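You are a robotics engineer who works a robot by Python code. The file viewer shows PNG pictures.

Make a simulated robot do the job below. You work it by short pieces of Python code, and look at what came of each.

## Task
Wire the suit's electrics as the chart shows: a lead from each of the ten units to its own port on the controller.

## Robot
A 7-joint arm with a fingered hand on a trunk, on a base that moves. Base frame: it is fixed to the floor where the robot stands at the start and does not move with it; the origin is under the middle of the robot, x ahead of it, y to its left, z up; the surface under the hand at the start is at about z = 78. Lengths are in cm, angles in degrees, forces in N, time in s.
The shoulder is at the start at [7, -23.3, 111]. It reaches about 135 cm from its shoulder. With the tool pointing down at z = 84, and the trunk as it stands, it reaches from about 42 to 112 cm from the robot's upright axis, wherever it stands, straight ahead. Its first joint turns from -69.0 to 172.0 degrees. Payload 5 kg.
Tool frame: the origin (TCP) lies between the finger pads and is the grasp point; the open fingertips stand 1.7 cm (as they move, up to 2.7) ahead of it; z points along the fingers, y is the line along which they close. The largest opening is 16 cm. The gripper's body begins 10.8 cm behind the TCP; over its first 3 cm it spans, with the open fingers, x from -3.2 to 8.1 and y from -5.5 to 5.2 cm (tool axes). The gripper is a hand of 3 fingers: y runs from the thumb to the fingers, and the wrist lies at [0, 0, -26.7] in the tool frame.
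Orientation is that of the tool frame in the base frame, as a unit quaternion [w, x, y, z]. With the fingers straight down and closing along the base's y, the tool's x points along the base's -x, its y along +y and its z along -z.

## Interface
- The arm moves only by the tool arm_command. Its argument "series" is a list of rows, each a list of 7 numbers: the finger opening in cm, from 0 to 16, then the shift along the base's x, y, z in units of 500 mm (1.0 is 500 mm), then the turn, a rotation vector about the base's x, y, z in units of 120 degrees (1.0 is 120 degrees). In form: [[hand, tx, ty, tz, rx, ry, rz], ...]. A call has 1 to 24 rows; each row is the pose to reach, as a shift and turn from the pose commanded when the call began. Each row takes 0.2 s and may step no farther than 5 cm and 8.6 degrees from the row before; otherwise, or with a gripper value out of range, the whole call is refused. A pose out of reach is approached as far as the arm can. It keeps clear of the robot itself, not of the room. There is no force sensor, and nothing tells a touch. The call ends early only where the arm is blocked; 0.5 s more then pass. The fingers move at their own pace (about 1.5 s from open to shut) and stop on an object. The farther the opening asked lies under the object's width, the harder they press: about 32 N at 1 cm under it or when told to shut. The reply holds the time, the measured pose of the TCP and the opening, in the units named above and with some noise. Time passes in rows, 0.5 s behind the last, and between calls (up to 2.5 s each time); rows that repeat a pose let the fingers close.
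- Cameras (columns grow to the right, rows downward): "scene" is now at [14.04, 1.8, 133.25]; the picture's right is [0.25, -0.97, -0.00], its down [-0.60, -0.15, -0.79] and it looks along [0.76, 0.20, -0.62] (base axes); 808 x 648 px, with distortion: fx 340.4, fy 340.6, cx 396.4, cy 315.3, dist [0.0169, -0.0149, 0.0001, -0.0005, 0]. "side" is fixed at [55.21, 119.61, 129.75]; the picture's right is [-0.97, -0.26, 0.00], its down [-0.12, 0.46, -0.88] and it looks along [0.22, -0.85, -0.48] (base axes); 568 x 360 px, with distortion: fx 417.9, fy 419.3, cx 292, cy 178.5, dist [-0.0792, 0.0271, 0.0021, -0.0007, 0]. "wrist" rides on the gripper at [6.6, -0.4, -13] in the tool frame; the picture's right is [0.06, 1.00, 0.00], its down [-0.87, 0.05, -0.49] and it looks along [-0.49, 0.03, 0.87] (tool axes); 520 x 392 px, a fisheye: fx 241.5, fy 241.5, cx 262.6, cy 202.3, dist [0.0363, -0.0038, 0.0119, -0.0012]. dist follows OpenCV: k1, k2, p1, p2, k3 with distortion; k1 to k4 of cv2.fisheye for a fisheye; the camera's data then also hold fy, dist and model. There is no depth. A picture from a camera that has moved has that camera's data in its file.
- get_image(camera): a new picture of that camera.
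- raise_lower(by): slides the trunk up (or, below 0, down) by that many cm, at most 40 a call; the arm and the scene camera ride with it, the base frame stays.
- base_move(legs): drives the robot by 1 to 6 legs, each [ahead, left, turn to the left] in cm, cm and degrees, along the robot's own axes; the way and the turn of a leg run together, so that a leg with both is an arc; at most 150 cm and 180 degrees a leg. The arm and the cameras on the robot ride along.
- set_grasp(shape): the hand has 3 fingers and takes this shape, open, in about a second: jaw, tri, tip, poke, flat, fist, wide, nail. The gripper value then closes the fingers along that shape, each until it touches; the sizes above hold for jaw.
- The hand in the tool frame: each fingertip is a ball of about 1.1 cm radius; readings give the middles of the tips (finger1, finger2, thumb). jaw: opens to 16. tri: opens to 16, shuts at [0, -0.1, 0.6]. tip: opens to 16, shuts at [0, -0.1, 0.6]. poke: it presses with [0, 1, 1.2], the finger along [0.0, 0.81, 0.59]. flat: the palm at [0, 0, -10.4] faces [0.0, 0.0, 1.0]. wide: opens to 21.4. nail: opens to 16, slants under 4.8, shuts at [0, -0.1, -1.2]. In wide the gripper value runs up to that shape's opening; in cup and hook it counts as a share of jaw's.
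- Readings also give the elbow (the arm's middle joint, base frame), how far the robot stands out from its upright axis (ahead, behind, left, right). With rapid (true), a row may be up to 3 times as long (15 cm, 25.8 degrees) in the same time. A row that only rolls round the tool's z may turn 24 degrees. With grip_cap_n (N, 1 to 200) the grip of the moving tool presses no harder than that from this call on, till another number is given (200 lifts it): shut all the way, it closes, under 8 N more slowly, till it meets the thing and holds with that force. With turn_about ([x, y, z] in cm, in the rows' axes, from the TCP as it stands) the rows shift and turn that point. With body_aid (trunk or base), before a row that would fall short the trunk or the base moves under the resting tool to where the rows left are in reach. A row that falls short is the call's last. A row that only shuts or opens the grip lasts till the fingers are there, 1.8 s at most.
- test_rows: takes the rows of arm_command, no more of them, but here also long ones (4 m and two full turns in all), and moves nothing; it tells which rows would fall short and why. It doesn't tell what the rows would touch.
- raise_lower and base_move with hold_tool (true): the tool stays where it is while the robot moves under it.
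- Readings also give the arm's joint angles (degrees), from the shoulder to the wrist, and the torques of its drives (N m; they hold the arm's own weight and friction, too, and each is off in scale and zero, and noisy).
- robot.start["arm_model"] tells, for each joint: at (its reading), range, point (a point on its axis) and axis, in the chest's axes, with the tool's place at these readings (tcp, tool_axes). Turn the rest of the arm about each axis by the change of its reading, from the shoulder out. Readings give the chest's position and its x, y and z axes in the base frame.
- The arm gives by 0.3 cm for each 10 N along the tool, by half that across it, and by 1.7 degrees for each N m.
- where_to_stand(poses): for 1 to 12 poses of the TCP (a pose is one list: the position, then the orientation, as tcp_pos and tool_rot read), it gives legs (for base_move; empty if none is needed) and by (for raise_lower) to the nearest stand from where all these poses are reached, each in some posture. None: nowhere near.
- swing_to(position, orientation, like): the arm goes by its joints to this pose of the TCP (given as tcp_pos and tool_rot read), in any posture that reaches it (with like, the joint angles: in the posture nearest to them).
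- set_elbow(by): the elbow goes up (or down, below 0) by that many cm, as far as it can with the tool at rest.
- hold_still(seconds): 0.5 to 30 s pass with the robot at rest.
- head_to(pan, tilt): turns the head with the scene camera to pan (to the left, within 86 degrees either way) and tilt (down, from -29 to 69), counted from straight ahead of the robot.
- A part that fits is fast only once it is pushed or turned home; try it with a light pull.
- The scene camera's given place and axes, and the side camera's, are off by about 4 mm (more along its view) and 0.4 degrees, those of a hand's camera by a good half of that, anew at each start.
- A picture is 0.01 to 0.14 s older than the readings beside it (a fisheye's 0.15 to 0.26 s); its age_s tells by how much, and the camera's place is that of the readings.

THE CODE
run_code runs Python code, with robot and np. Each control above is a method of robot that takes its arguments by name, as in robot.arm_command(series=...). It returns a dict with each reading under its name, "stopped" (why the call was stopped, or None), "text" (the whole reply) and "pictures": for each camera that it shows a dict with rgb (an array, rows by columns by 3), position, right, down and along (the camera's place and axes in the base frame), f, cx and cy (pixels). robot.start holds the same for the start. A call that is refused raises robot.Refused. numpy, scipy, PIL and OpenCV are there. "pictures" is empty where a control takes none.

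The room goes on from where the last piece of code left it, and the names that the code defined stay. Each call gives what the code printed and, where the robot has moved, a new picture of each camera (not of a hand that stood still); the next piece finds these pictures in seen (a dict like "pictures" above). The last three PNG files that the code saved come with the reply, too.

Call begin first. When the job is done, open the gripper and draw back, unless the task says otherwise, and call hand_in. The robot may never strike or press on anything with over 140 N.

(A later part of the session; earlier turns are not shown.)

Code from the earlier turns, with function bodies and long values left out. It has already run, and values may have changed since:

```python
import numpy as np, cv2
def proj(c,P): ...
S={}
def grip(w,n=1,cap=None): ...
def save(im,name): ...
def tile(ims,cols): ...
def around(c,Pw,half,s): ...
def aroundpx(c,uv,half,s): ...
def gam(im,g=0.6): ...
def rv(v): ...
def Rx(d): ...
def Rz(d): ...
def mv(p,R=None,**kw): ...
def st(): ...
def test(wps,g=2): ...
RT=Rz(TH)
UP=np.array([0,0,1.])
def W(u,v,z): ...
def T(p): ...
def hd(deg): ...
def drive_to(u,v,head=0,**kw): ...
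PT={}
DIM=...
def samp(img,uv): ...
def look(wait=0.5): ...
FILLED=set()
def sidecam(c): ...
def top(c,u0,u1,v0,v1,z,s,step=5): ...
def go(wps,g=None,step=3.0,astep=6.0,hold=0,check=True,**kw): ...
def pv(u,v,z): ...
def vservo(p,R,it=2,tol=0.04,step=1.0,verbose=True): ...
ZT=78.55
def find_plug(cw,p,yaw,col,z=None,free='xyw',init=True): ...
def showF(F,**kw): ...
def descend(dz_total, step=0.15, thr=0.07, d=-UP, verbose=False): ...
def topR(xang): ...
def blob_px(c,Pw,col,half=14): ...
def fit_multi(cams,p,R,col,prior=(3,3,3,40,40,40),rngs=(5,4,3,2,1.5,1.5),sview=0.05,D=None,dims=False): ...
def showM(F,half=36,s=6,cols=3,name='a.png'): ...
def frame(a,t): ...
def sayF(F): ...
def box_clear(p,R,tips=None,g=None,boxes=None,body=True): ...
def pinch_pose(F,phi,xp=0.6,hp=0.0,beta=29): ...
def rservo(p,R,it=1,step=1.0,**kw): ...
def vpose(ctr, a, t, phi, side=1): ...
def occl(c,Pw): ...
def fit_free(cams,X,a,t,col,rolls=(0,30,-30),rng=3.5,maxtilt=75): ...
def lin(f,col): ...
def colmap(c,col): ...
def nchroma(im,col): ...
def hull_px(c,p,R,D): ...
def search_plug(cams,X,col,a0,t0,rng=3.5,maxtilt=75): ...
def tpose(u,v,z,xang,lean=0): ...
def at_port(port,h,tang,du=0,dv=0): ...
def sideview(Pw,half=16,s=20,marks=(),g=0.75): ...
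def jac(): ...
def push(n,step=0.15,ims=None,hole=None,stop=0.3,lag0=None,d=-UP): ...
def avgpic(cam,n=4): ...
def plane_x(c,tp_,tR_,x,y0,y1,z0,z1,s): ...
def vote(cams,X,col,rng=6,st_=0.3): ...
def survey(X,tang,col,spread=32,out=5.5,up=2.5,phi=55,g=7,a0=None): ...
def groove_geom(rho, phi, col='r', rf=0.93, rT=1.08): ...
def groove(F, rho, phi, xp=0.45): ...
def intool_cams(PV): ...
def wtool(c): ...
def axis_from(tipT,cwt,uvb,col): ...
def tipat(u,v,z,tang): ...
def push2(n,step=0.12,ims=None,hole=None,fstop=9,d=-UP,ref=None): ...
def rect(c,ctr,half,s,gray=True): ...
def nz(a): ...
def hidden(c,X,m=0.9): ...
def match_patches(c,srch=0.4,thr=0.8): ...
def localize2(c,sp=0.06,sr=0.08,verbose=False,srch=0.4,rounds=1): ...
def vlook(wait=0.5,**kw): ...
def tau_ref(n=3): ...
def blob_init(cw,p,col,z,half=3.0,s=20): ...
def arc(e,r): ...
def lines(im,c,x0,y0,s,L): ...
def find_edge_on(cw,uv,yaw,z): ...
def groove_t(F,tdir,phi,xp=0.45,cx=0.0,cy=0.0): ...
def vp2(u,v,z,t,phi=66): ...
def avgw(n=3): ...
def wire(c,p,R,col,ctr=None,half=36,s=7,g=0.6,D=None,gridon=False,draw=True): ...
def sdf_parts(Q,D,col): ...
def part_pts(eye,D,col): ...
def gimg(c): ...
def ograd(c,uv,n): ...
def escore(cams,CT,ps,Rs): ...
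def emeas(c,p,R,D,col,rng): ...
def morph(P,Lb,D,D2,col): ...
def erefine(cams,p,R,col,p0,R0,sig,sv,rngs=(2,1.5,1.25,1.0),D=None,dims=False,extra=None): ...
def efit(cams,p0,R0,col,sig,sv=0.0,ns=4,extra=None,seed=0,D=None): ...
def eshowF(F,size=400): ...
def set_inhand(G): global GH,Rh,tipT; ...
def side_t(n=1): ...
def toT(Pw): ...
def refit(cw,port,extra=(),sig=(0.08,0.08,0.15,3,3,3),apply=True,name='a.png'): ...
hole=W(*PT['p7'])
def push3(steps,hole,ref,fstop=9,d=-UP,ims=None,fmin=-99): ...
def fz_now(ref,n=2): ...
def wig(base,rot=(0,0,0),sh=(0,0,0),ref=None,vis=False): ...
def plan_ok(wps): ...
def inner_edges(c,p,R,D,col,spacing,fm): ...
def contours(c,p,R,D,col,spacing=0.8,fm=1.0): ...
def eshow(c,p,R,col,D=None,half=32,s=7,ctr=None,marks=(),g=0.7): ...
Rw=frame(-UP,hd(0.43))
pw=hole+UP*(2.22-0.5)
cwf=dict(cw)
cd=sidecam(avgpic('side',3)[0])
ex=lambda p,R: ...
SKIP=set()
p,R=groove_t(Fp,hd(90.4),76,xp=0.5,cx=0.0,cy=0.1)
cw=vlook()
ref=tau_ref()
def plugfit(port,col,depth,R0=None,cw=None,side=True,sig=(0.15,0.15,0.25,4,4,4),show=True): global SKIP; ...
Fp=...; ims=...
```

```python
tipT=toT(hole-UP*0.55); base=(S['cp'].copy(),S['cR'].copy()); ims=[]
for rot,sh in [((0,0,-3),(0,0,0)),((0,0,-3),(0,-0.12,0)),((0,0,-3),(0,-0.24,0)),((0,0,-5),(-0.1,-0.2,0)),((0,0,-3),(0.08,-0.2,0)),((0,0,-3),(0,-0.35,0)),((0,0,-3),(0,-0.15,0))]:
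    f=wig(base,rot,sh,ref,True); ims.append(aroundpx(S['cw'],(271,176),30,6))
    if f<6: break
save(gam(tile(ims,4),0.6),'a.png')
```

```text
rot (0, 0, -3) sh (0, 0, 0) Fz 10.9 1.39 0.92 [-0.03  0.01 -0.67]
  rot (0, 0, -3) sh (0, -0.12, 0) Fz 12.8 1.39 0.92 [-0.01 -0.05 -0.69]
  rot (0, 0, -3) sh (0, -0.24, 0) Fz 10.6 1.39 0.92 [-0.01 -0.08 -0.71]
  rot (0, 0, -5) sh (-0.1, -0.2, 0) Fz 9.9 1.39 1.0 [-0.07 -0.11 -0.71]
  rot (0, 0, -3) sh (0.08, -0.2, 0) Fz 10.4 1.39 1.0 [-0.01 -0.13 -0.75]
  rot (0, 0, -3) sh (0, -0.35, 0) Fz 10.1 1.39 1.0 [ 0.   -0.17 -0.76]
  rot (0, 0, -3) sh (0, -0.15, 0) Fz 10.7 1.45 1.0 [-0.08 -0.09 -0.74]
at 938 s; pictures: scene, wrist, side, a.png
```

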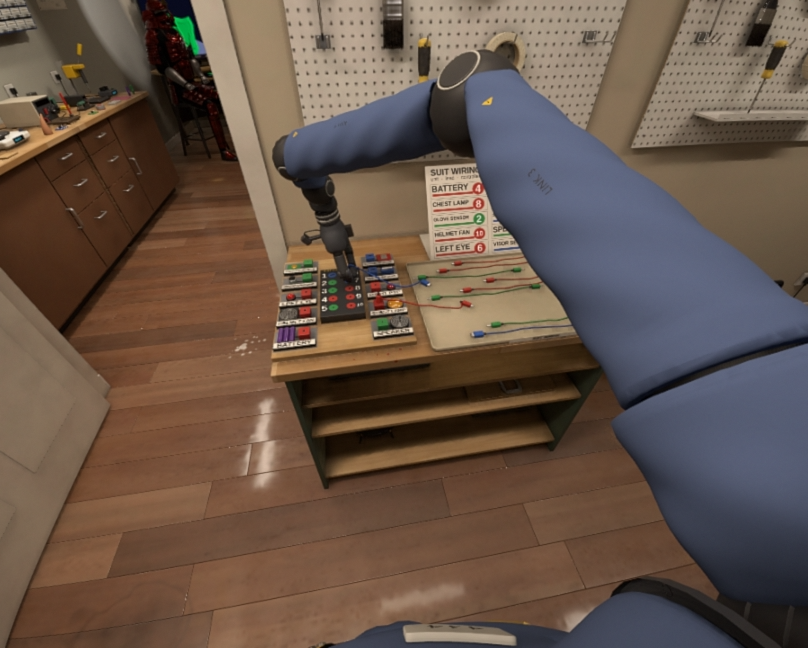

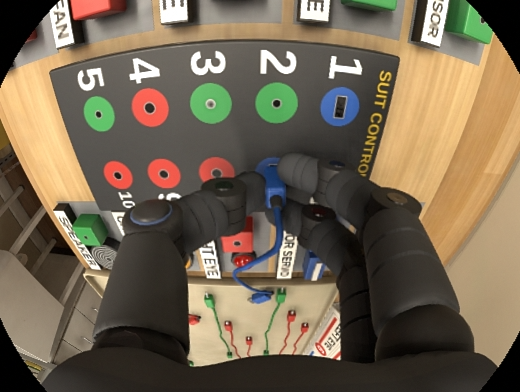

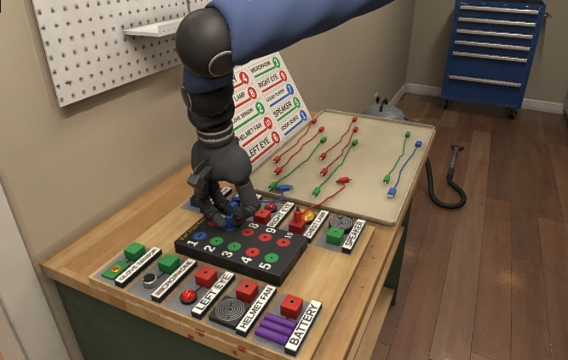

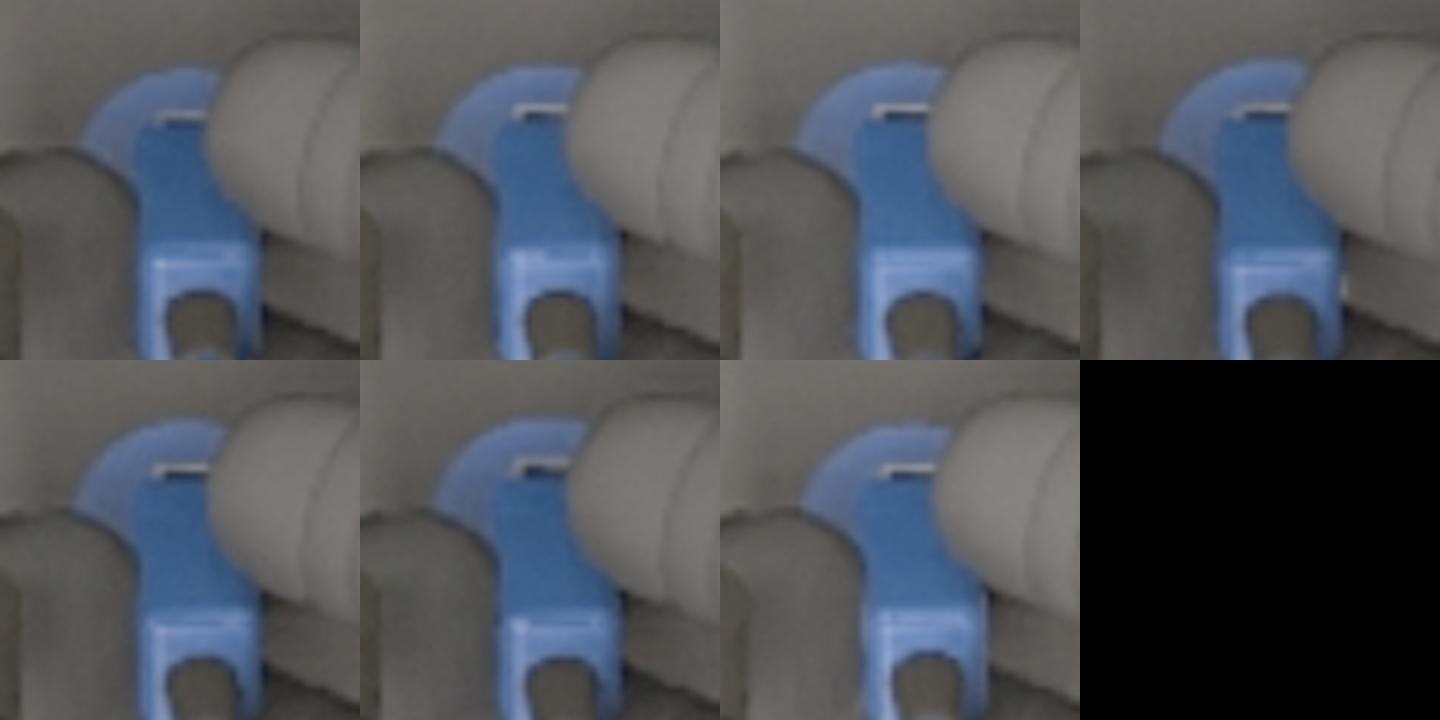

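```python
ims=[]; grip(0.3,1,cap=20)
for k in range(4):
    o=push3([0.2],hole,ref,fstop=99); fmax=o[-1][2]
    base=(S['cp'].copy(),S['cR'].copy())
    for rot,sh in [((0,0,1.5),(0.08,0,0)),((0,0,-1.5),(-0.08,0,0))]:
        p0,R0=base; Q=rv(RT@np.radians(rot)); piv=p0+R0@tipT; mv(piv+Q@(p0-piv)+RT@np.array(sh,float),Q@R0)
    f=wig(base,(0,0,0),(0,0,0),ref,True); ims.append(aroundpx(S['cw'],(271,176),30,6))
    if f>18: break
Fp=plugfit('p7','b',0.85,cw=S['cw']); save(tile([gam(i,0.6) for i in ims]+eshowF(Fp,360),3),'a.png')
```

```text
tip-hole [-0.07 -0.1  -0.82] lag [0.18 0.23 0.57] Fz 11.4 [ 1.45  0.89 -0.99] 47
  rot (0, 0, 0) sh (0, 0, 0) Fz 9.9 1.45 0.89 [-0.08 -0.09 -0.89]
  tip-hole [-0.07 -0.09 -0.9 ] lag [0.18 0.24 0.69] Fz 14.2 [ 1.45  0.89 -0.99] 47
  rot (0, 0, 0) sh (0, 0, 0) Fz 11.4 1.51 0.89 [-0.04 -0.07 -0.91]
  tip-hole [-0.03 -0.06 -0.92] lag [0.22 0.27 0.87] Fz 14.6 [ 1.52  0.91 -0.99] 47
  rot (0, 0, 0) sh (0, 0, 0) Fz 17.4 1.47 0.61 [-0.03 -0.06 -0.94]
  tip-hole [-0.03 -0.06 -0.94] lag [0.21 0.26 1.04] Fz 19.4 [ 1.57  0.61 -0.99] 47
  rot (0, 0, 0) sh (0, 0, 0) Fz 19.2 1.4 0.61 [ 0.01 -0.06 -0.95]
  depth 0.85 axis [-0.03  0.01 -1.  ] n [ 1.    0.07 -0.03] [109, 25] sdz 0.05
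at 952 s; pictures: scene, wrist, side, a.png
```

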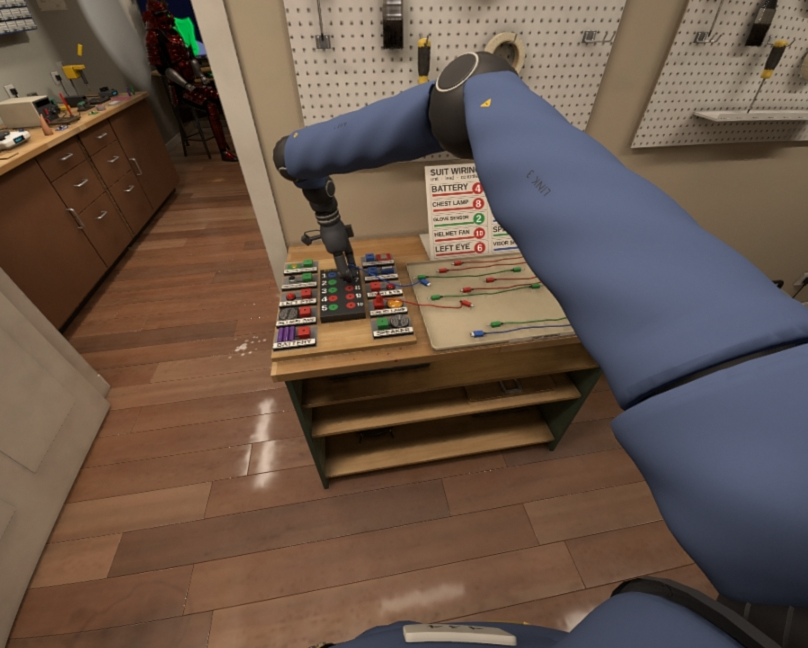

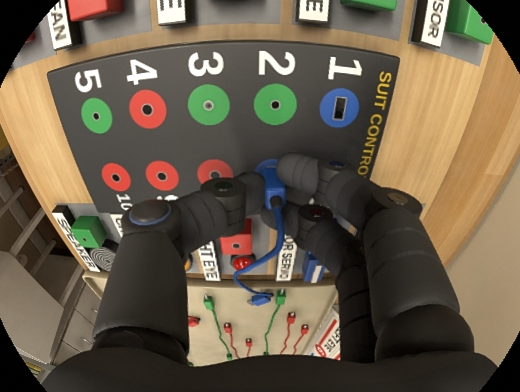

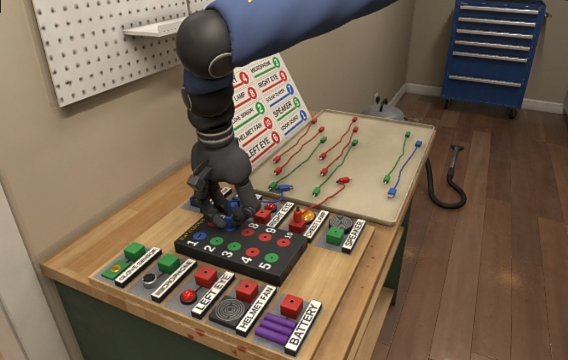

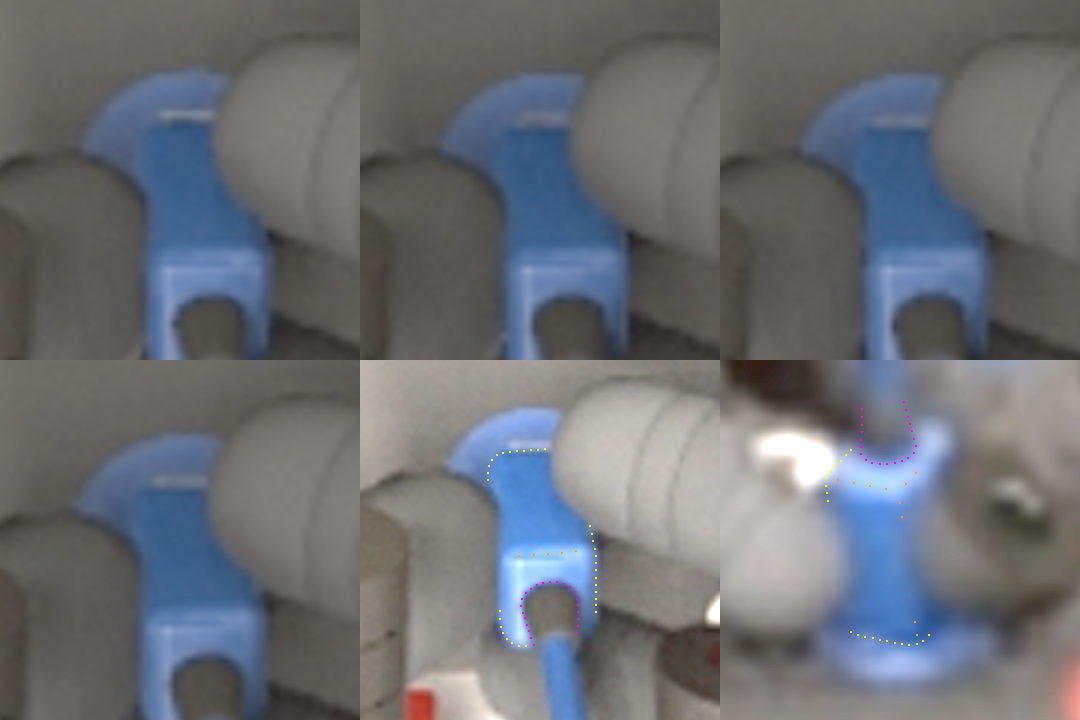

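```python
ims=[]
mv(S['cp']+UP*0.6); o=push3([0.25,0.15,0.12,0.1,0.1,0.1],hole,ref,fstop=99,d=UP,fmin=-4.8,ims=ims)
save(gam(tile(ims[-3:],3),0.6),'a.png')
```

```text
tip-hole [-0.06 -0.05 -0.85] lag [0.2  0.27 0.29] Fz 3.5 [ 1.49  0.61 -1.13] 48
  tip-hole [-0.08 -0.05 -0.84] lag [0.19 0.28 0.15] Fz 2.2 [ 1.49  0.61 -1.1 ] 48
  tip-hole [-0.1  -0.06 -0.82] lag [0.17 0.27 0.05] Fz -1.6 [ 1.49  0.61 -1.04] 47
  tip-hole [-0.1  -0.06 -0.82] lag [ 0.17  0.28 -0.05] Fz -1.3 [ 1.49  0.61 -1.04] 47
  tip-hole [-0.13 -0.06 -0.79] lag [ 0.14  0.28 -0.12] Fz -3.7 [ 1.49  0.61 -1.04] 45
  tip-hole [-0.17 -0.06 -0.75] lag [ 0.1   0.28 -0.18] Fz -4.6 [ 1.48  0.69 -1.04] 46
at 958 s; pictures: scene, wrist, side, a.png
```

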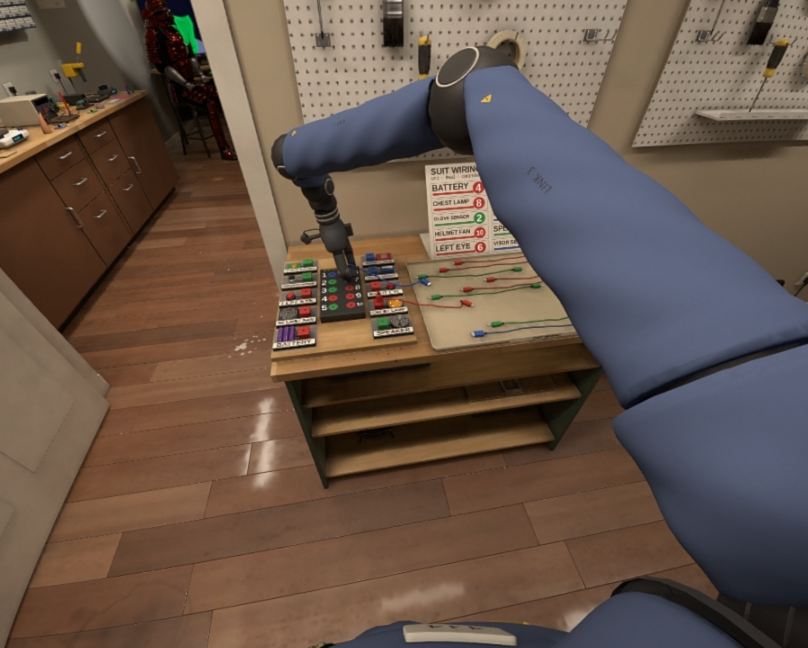

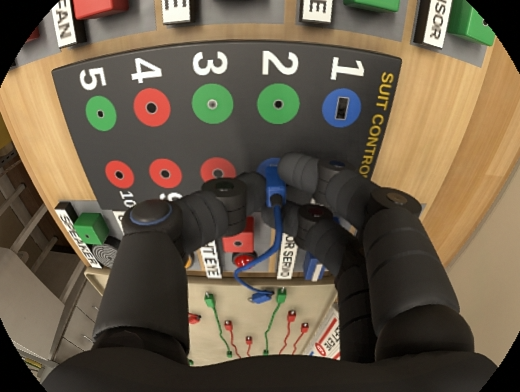

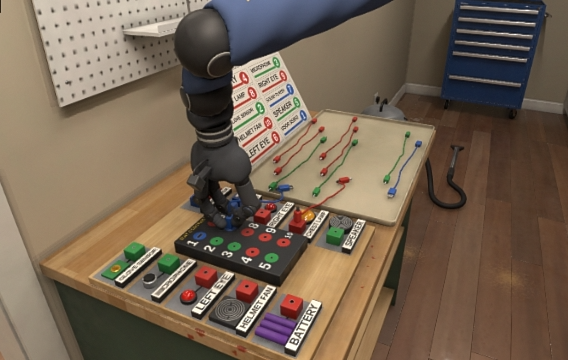

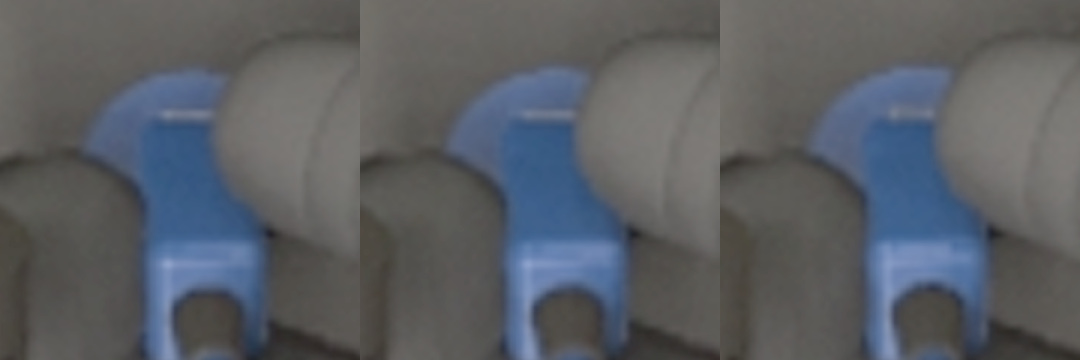

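```python
o=push3([0.4,0.3,0.25],hole,ref,fstop=12); mv(S['cp']+UP*0.6)
grip(1.3,2,cap=8); grip(2.2,2); cw=look(); print(S['tips'][:,1])
mv(S['cp']+UP*1.0+hd(90)*2.5,g=3.0,step=1); cw=vlook(); Fp=plugfit('p7','b',0.9,cw=cw); ims=eshowF(Fp,400)
mv(S['cp']+UP*8+hd(90)*2,step=2)
go([tpose(71,60,97,140),tpose(71,46,90,180)],g=6); cw=vlook(0.8)
save(tile(ims,2),'a.png'); save(top(cw,58,82,36,70,79.3,24),'b.png'); FILLED.add('p7')
```

```text
tip-hole [-0.13 -0.06 -0.78] lag [0.14 0.27 0.19] Fz 0.8 [ 1.48  0.74 -1.04] 47
  tip-hole [-0.11 -0.06 -0.82] lag [0.15 0.27 0.45] Fz 8.2 [ 1.53  0.74 -1.04] 38
  tip-hole [-0.09 -0.06 -0.85] lag [0.16 0.27 0.67] Fz 11.2 [ 1.53  0.74 -1.04] 37
[ 2.11  2.04 -2.35]
  depth 1.00 axis [ 0.02  0.04 -1.  ] n [ 1.   -0.02  0.01] [148, 33] sdz 0.05
at 971 s; pictures: scene, wrist, side, a.png, b.png
```

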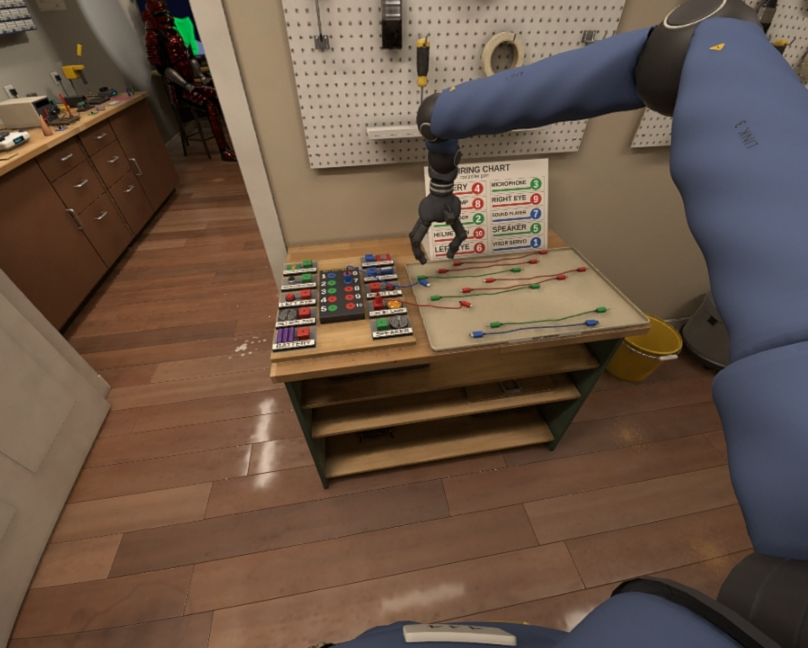

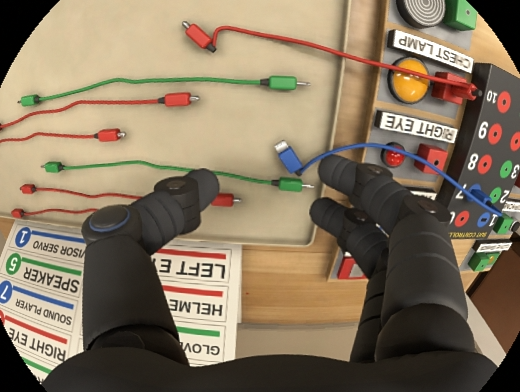

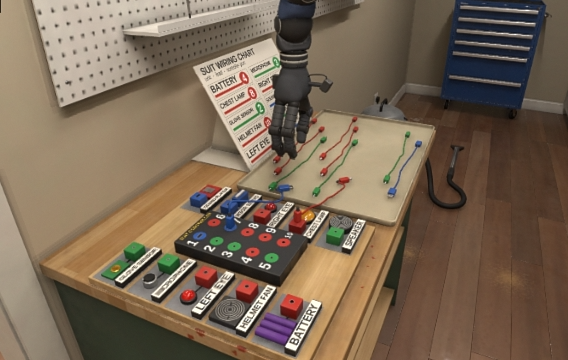

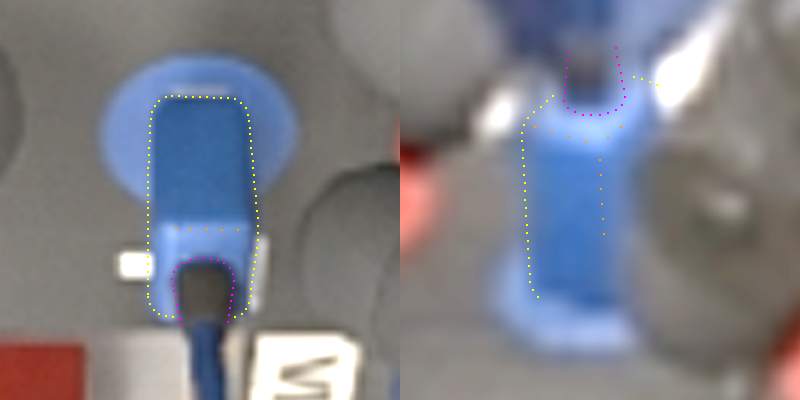

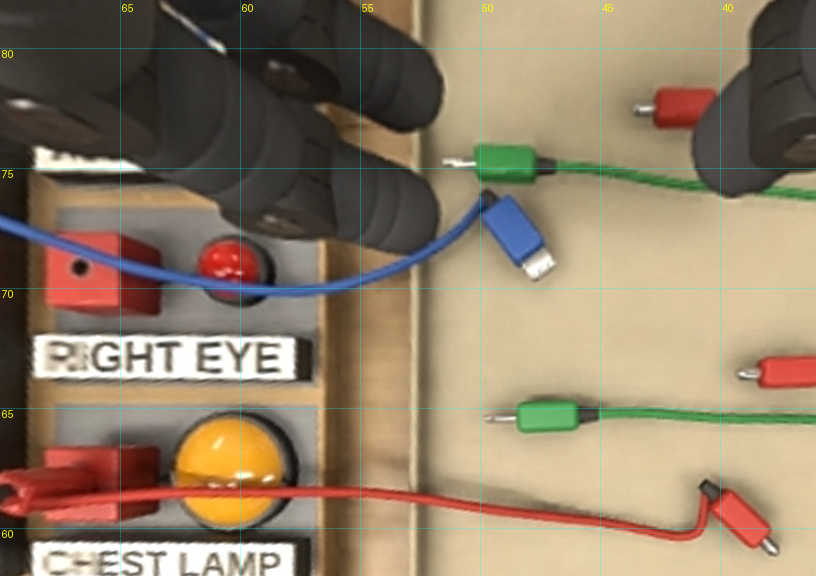

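```python
X=W(72.3,48.7,79.2); ims=[]
for tg,phi,out,up in [(212,50,3.0,2.5),(212,35,5,3.5),(212,80,-1,3)]:
    p,R=vpose(X+hd(tg)*out+UP*up,-UP,hd(tg),phi); print(box_clear(p,R,g=6,boxes=['tray','right','board']))
    mv(p,R,g=6); c=avgw(3); ims.append(around(c,X+hd(212)*1.2,26,9))
save(tile(ims,3),'a.png')
```

```text
{'tray': -0.1, 'right': 4.24, 'board': 4.86}
{'tray': 0.64, 'right': 5.88, 'board': 5.99}
{'tray': 1.09, 'right': 1.99, 'board': 3.05}
at 981 s; pictures: scene, wrist, side, a.png
```

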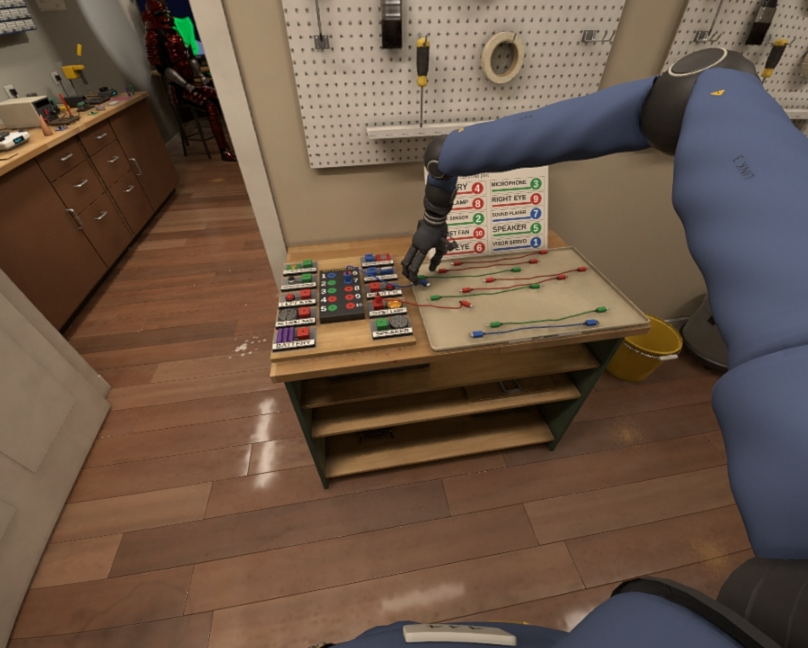

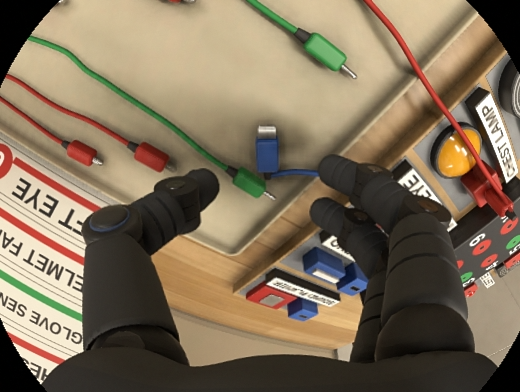

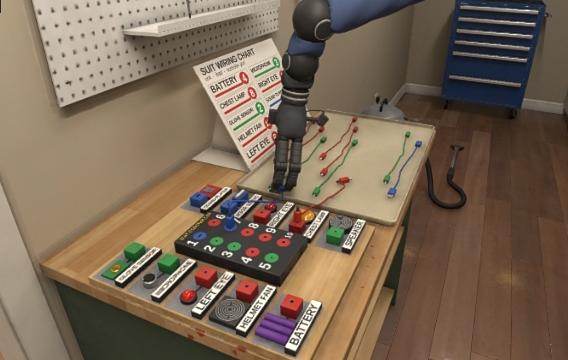

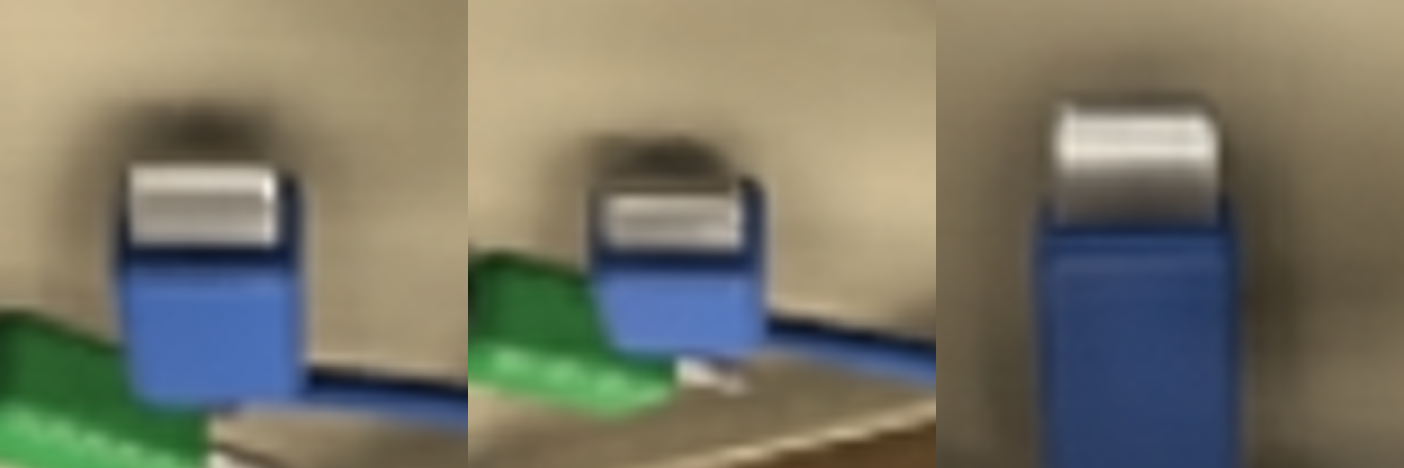

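```python
def cordmap(c,col):
    f=c['rgb'].astype(np.float32); x=lin(f,col)/(f.max(2)+14); lo,hi={'r':(0.12,0.33),'g':(0.04,0.2),'b':(0.06,0.28)}[col]
    return cv2.GaussianBlur(np.clip((x-lo)/(hi-lo),0,1),(0,0),1.0)
def cord_at(cams,col,ctr,nrm,rng=4,st_=0.1,zmin=None):
    e1=np.cross(nrm,UP); e1/=np.linalg.norm(e1); e2=np.cross(e1,nrm); g=np.arange(-rng,rng+.01,st_); A_,B_=np.meshgrid(g,g,indexing='ij'); G=ctr+A_.reshape(-1,1)*e1+B_.reshape(-1,1)*e2; sc=np.zeros(len(G))
    for c in cams:
        if 'cd'+col not in c: c['cd'+col]=cordmap(c,col)
        sc+=np.where(occl(c,G),np.log(0.3),np.log(samp(c['cd'+col],proj(c,G))+0.05))
    if zmin: sc[G[:,2]<zmin]=-99
    k=sc>sc.max()-0.15; return G[k].mean(0),sc.max(),G[k].std(0).max()
mv(S['cp']+UP*6,g=7); CA=[]
for u in (64,70.5,77):
    mv(*tpose(u,58,89,-90),g=7); CA.append(vlook(0.8))
for v in (51,52.5,54,55.5,57,58.5,60,62):
    P,s,sd=cord_at(CA,'b',W(70.5,v,82),hd(90),rng=3.2); print(T(P),round(s,2),round(sd,2))
```

```text
[72.23 51.   79.52] 0.04 0.2
[71.05 52.5  79.95] 0.03 0.21
[70.27 54.   80.27] -0.01 0.15
[69.7 55.5 80.7] 0.08 0.2
[69.44 57.   81.21] 0.1 0.21
[69.38 58.5  81.29] -1.15 0.46
[69.94 60.   84.  ] -1.9 0.14
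[69.83 62.   82.71] -2.35 1.15
at 988 s; pictures: scene, wrist, side
```

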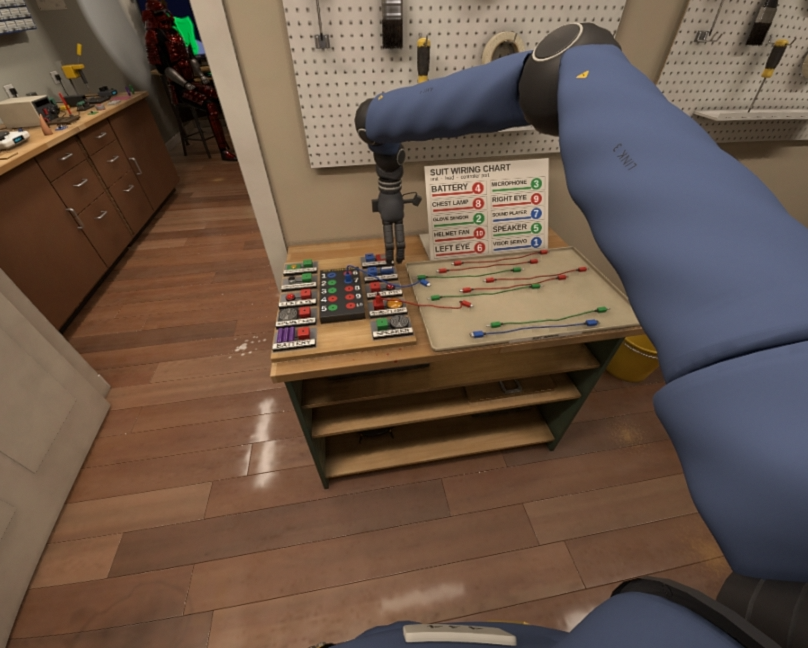

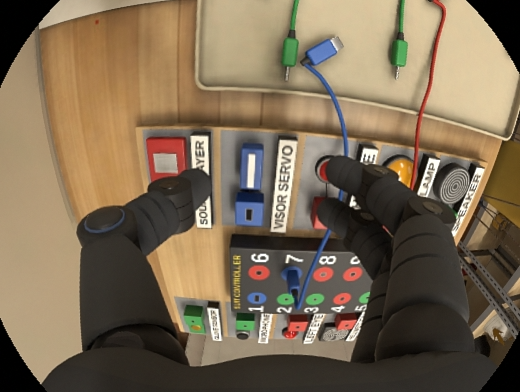

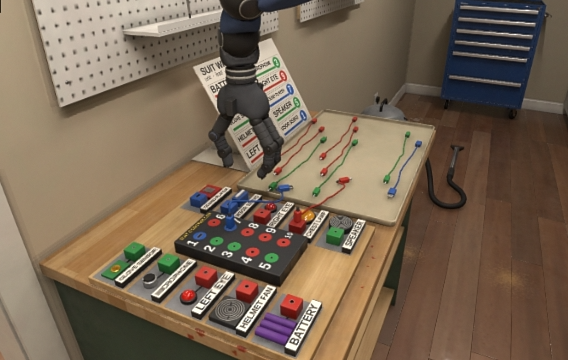

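```python
def f1pose(u,v,z,tg,phi=50):
    R=vpose(np.zeros(3),-UP,hd(tg),phi)[1]; return W(u,v,z)-R@[1.5,1.1,0.6],R
mv(*f1pose(75.2,51.6,86,-90),g=0); rservo(*f1pose(75.2,51.7,81.5,-90))
go([f1pose(75.2,51.3,80.5,-90),f1pose(75.2,50.8,80.35,-90),f1pose(75.3,45.3,80.35,-90)],step=0.7,check=False)
mv(S['cp']+UP*4+hd(90)*1); mv(*tpose(72.3,48.7,85.5,212),g=4); cw=vlook(0.8)
save(top(cw,64,82,38,58,79.3,28),'a.png')
```

```text
at 1002 s; pictures: scene, wrist, side, a.png
```

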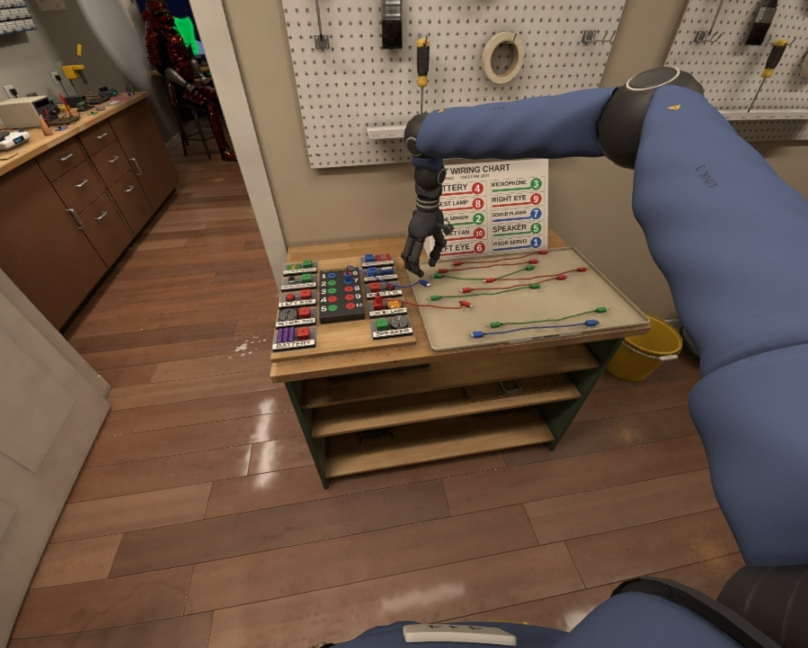

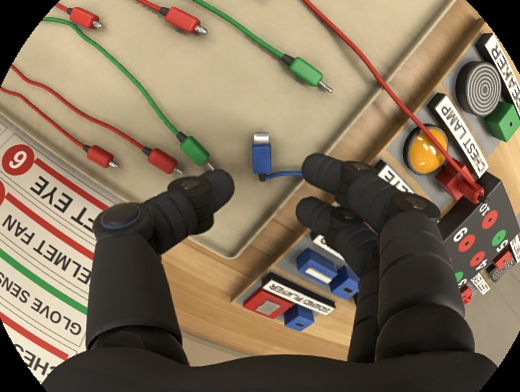

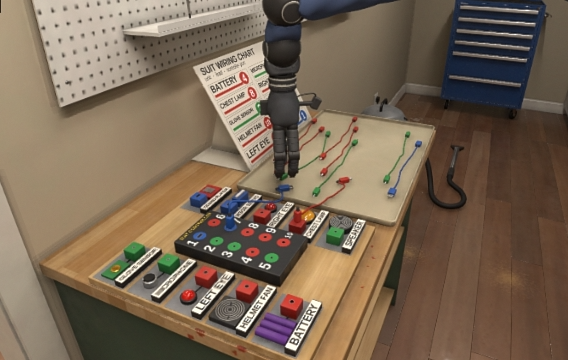

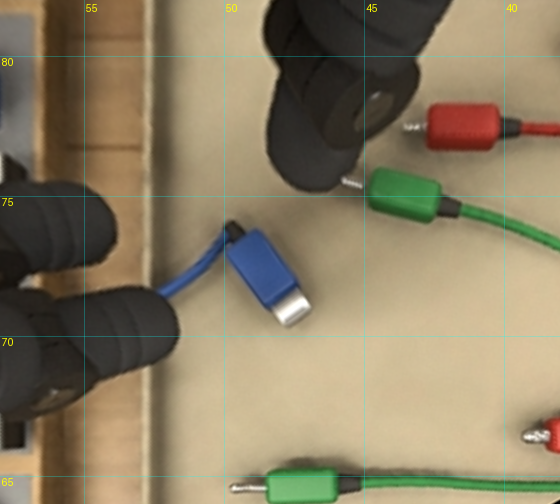

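```python
def flatfit(cw,uv,yaw,col,z=None,sig=(0.5,0.5,0.08,4,8,10),roll=0,ns=3):
    D=DIM[col]; z=z if z is not None else ZT+(D['h'] if roll==0 else D['w'])/2
    F=efit(cw if isinstance(cw,list) else [cw],W(uv[0],uv[1],z),RT@Rz(yaw)@Rx(roll),col,sig,ns=ns,sv=0.0 if not isinstance(cw,list) else 0.05); a=T(F['R'][:,0]); F['yaw']=float(np.degrees(np.arctan2(a[1],a[0])))
    print(' flat',T(F['p']),'yaw %.1f pitch %.1f'%(F['yaw'],np.degrees(np.arcsin(a[2]))),F['n'],'rms %.2f'%F['rms'],F['alt'][0][0]); return F
F=flatfit(cw,(72.4,48.7),214,'b'); ims=eshowF(F,350)
u,v,_=T(F['p'])
go([tpose(u,v,86,270),tpose(u,v,86,330),tpose(u,v,85,F['yaw']-180)],g=2.4,astep=8); cw=rservo(*tpose(u,v,82.2,F['yaw']-180))
F=flatfit(cw,(u,v),F['yaw'],'b',sig=(0.25,0.25,0.08,4,6,5)); ims+=eshowF(F,350); save(tile(ims,2),'a.png'); st()
```

```text
flat [72.38 48.62 79.11] yaw -143.2 pitch -4.7 [164] rms 0.16 143.3
Traceback (most recent call last):
  File "code136", line 7, in <module>
    go([tpose(u,v,86,270),tpose(u,v,86,330),tpose(u,v,85,F['yaw']-180)],g=2.4,astep=8); cw=rservo(*tpose(u,v,82.2,F['yaw']-180))
    ~~^^^^^^^^^^^^^^^^^^^^^^^^^^^^^^^^^^^^^^^^^^^^^^^^^^^^^^^^^^^^^^^^^^^^^^^^^^^^^^^^
RuntimeError: unreachable: would fall short: row 3 (row 3: joint 5, 7 at its end (1 is at the shoulder); short by 0.1 cm and 8.0 degrees; another posture of the arm reaches the last pose; with body_aid the robot looks for a place from which the rows are in reach)
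fingertips at the last pose, as now bent (base frame): [[82.0, 34.1, 84.4], [79.3, 32.7, 84.4
at 1002 s; pictures: scene, wrist, side
```

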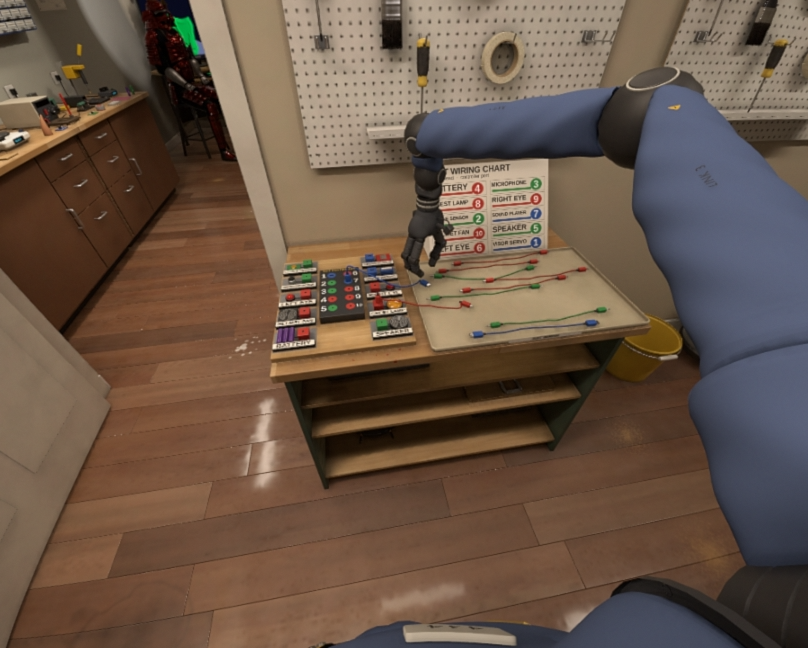

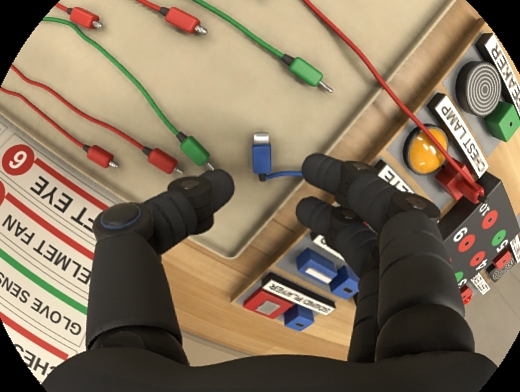

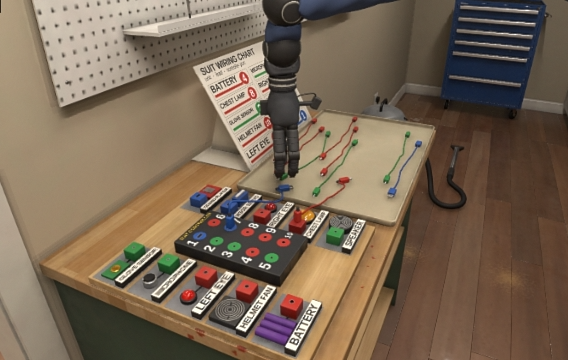

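```python
mv(S['cp']+UP*4); drive_to(-22,52,0,hold_tool=True); S['off']=np.zeros(3)
wps=[tpose(u,v,87,270),tpose(u,v,87,330),tpose(u,v,85,F['yaw']-180),tpose(u,v,80.3,F['yaw']-180)]; print(test(wps)[:200])
go(wps[:3],g=2.4,astep=8); cw=rservo(*tpose(u,v,82.2,F['yaw']-180))
F=flatfit(cw,(u,v),F['yaw'],'b',sig=(0.25,0.25,0.08,4,6,5)); ims+=eshowF(F,350); save(tile(ims,2),'a.png'); st()
```

```text
base [-21.88  51.76   0.  ] 0.1999999999999993 tcp [72.16 49.05 89.55]
would fall short: row 3, 4 (row 3: joint 5, 7 at its end (1 is at the shoulder); short by 0.2 cm and 21.0 degrees; another posture of the arm reaches the last pose; with body_aid the robot looks for a
Traceback (most recent call last):
  File "code137", line 3, in <module>
    go(wps[:3],g=2.4,astep=8); cw=rservo(*tpose(u,v,82.2,F['yaw']-180))
    ~~^^^^^^^^^^^^^^^^^^^^^^^
RuntimeError: unreachable: would fall short: row 3 (row 3: joint 5, 7 at its end (1 is at the shoulder); short by 0.2 cm and 21.0 degrees; another posture of the arm reaches the last pose; with body_aid the robot looks for a place from which the rows are in reach)
fingertips at the last pose, as now bent (base frame): [[82.2, 34.0, 84.3], [79.5, 32.6, 84.
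at 1007 s; pictures: scene, wrist, side
```

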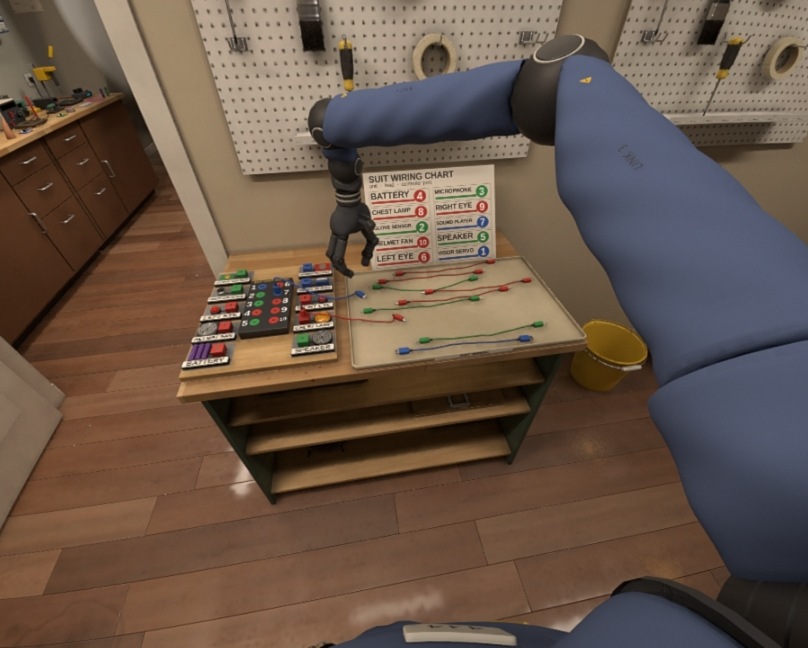

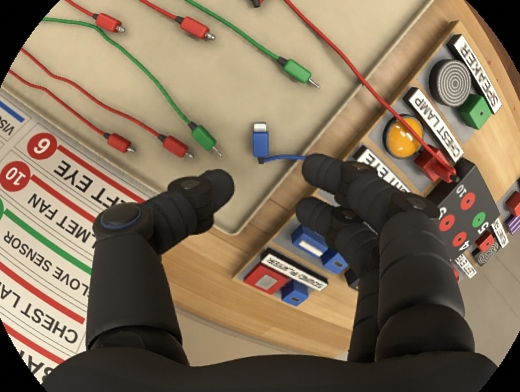

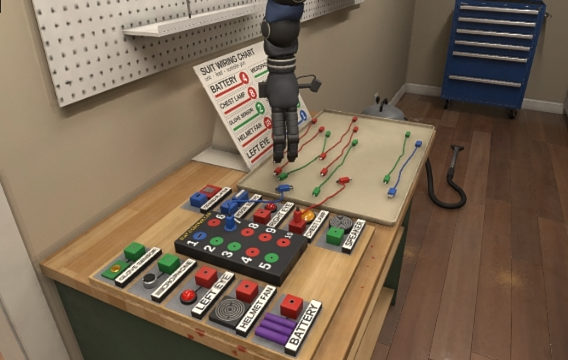

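```python
print(S['q']); drive_to(-18,92,-10,hold_tool=True); S['off']=np.zeros(3); print(S['q'])
wps=[tpose(u,v,87,270),tpose(u,v,87,330),tpose(u,v,85,F['yaw']-180),tpose(u,v,80.3,F['yaw']-180)]; print(test(wps)[:200])
go(wps[:3],g=2.4,astep=8); cw=rservo(*tpose(u,v,82.2,F['yaw']-180))
F=flatfit(cw,(u,v),F['yaw'],'b',sig=(0.25,0.25,0.08,4,6,5)); ims+=eshowF(F,350); save(tile(ims,2),'a.png'); st()
```

```text
[ 105.3   11.1 -115.    67.7  -75.3   22.    24.3]
base [-17.27  92.     0.  ] -10.100000000000001 tcp [72.16 49.02 89.46]
[ 107.4   25.3 -121.2   68.2  -74.    23.    -0.1]
every row is in reach
fingertips at the last pose, as now bent (base frame): [[82.1, 34.0, 79.7], [79.4, 32.6, 79.7], [77.9, 38.8, 79.8]]
 flat [72.29 48.42 79.05] yaw -143.3 pitch -1.7 [184] rms 0.26 159.0
t 1026.4 p [79.38 35.94 82.1 ] err [ 0.02 -0.18  0.01] [ 0.2   0.17 -0.16] q [ 111.8   19.1 -144.3   71.9  -49.9   33.  -172. ] g 2.51
at 1026 s; pictures: scene, wrist, side, a.png
```

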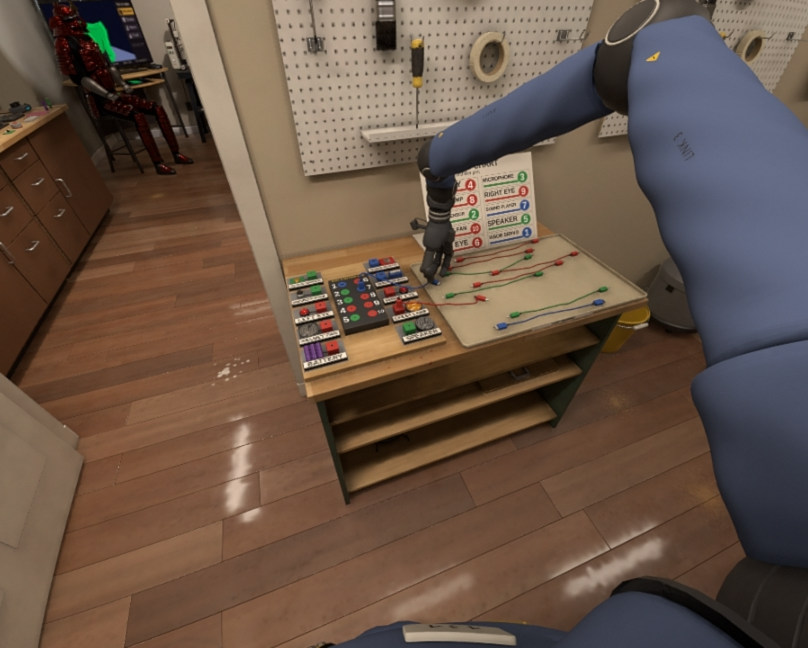

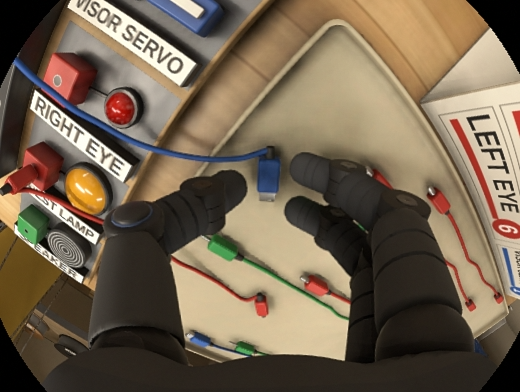

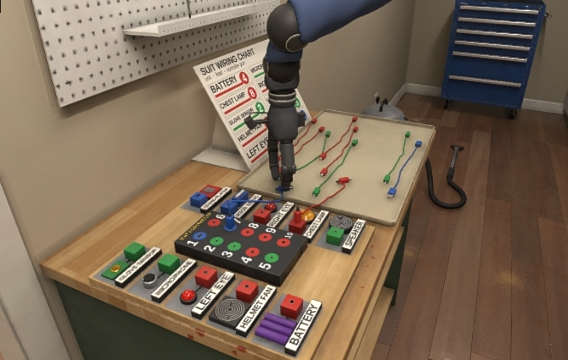

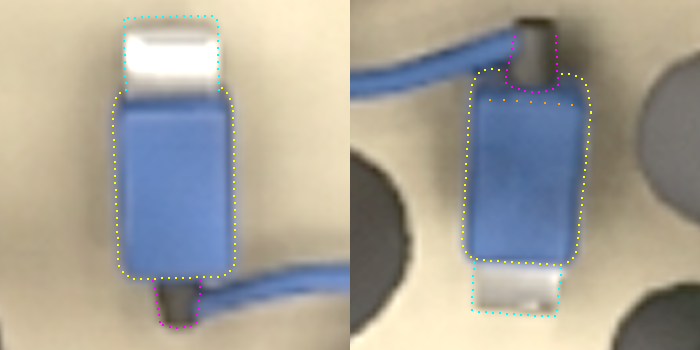

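```python
def topgrip(F,xang,g0=2.5,cap=6,zs=ZT):
    u,v,_=T(F['p']); cw=rservo(*tpose(u,v,zs+2.0,xang),g=g0)
    t=descend(0.45,step=0.15); w=DIM[F['col']]['w']
    grip(w+0.3,1,cap=cap); grip(w-0.1); grip(0.3,2); cw=look(); t0=S['tips'][:,1].copy(); z=S['mp'][2]
    mv(S['cp']+UP*2.4,step=0.8); cw=look(); print(' topgrip touch',t,'z %.2f'%z,t0,S['tips'][:,1]); return cw
cw=topgrip(F,F['yaw']-180); ims=[aroundpx(cw,(268,188),40,4)]
held=S['tips'][0,1]-S['tips'][2,1]>2.8
if held:
    go([tpose(71,51,92,30),tpose(64,58,99,0),tpose(60,70,101,-30),tpose(64,84,97,-60),tpose(70,93,91,-85),tpose(72.5,97,84,-90)],step=1.5,astep=5)
    cw=vlook(); ims.append(aroundpx(cw,(268,160),80,2)); print(S['tips'][:,1]); st()
save(tile(ims,2),'a.png')
```

```text
topgrip touch False z 80.28 [ 1.83  1.68 -1.89] [ 1.83  1.68 -1.89]
[ 1.73  1.68 -1.64]
t 1049.0 p [87.47 83.55 83.94] err [-0.05 -0.15 -0.06] [ 0.    0.   -0.16] q [ 103.1   -8.2 -118.6   61.2  -68.7   25.5  -29. ] g 1.51
at 1049 s; pictures: scene, wrist, side, a.png
```

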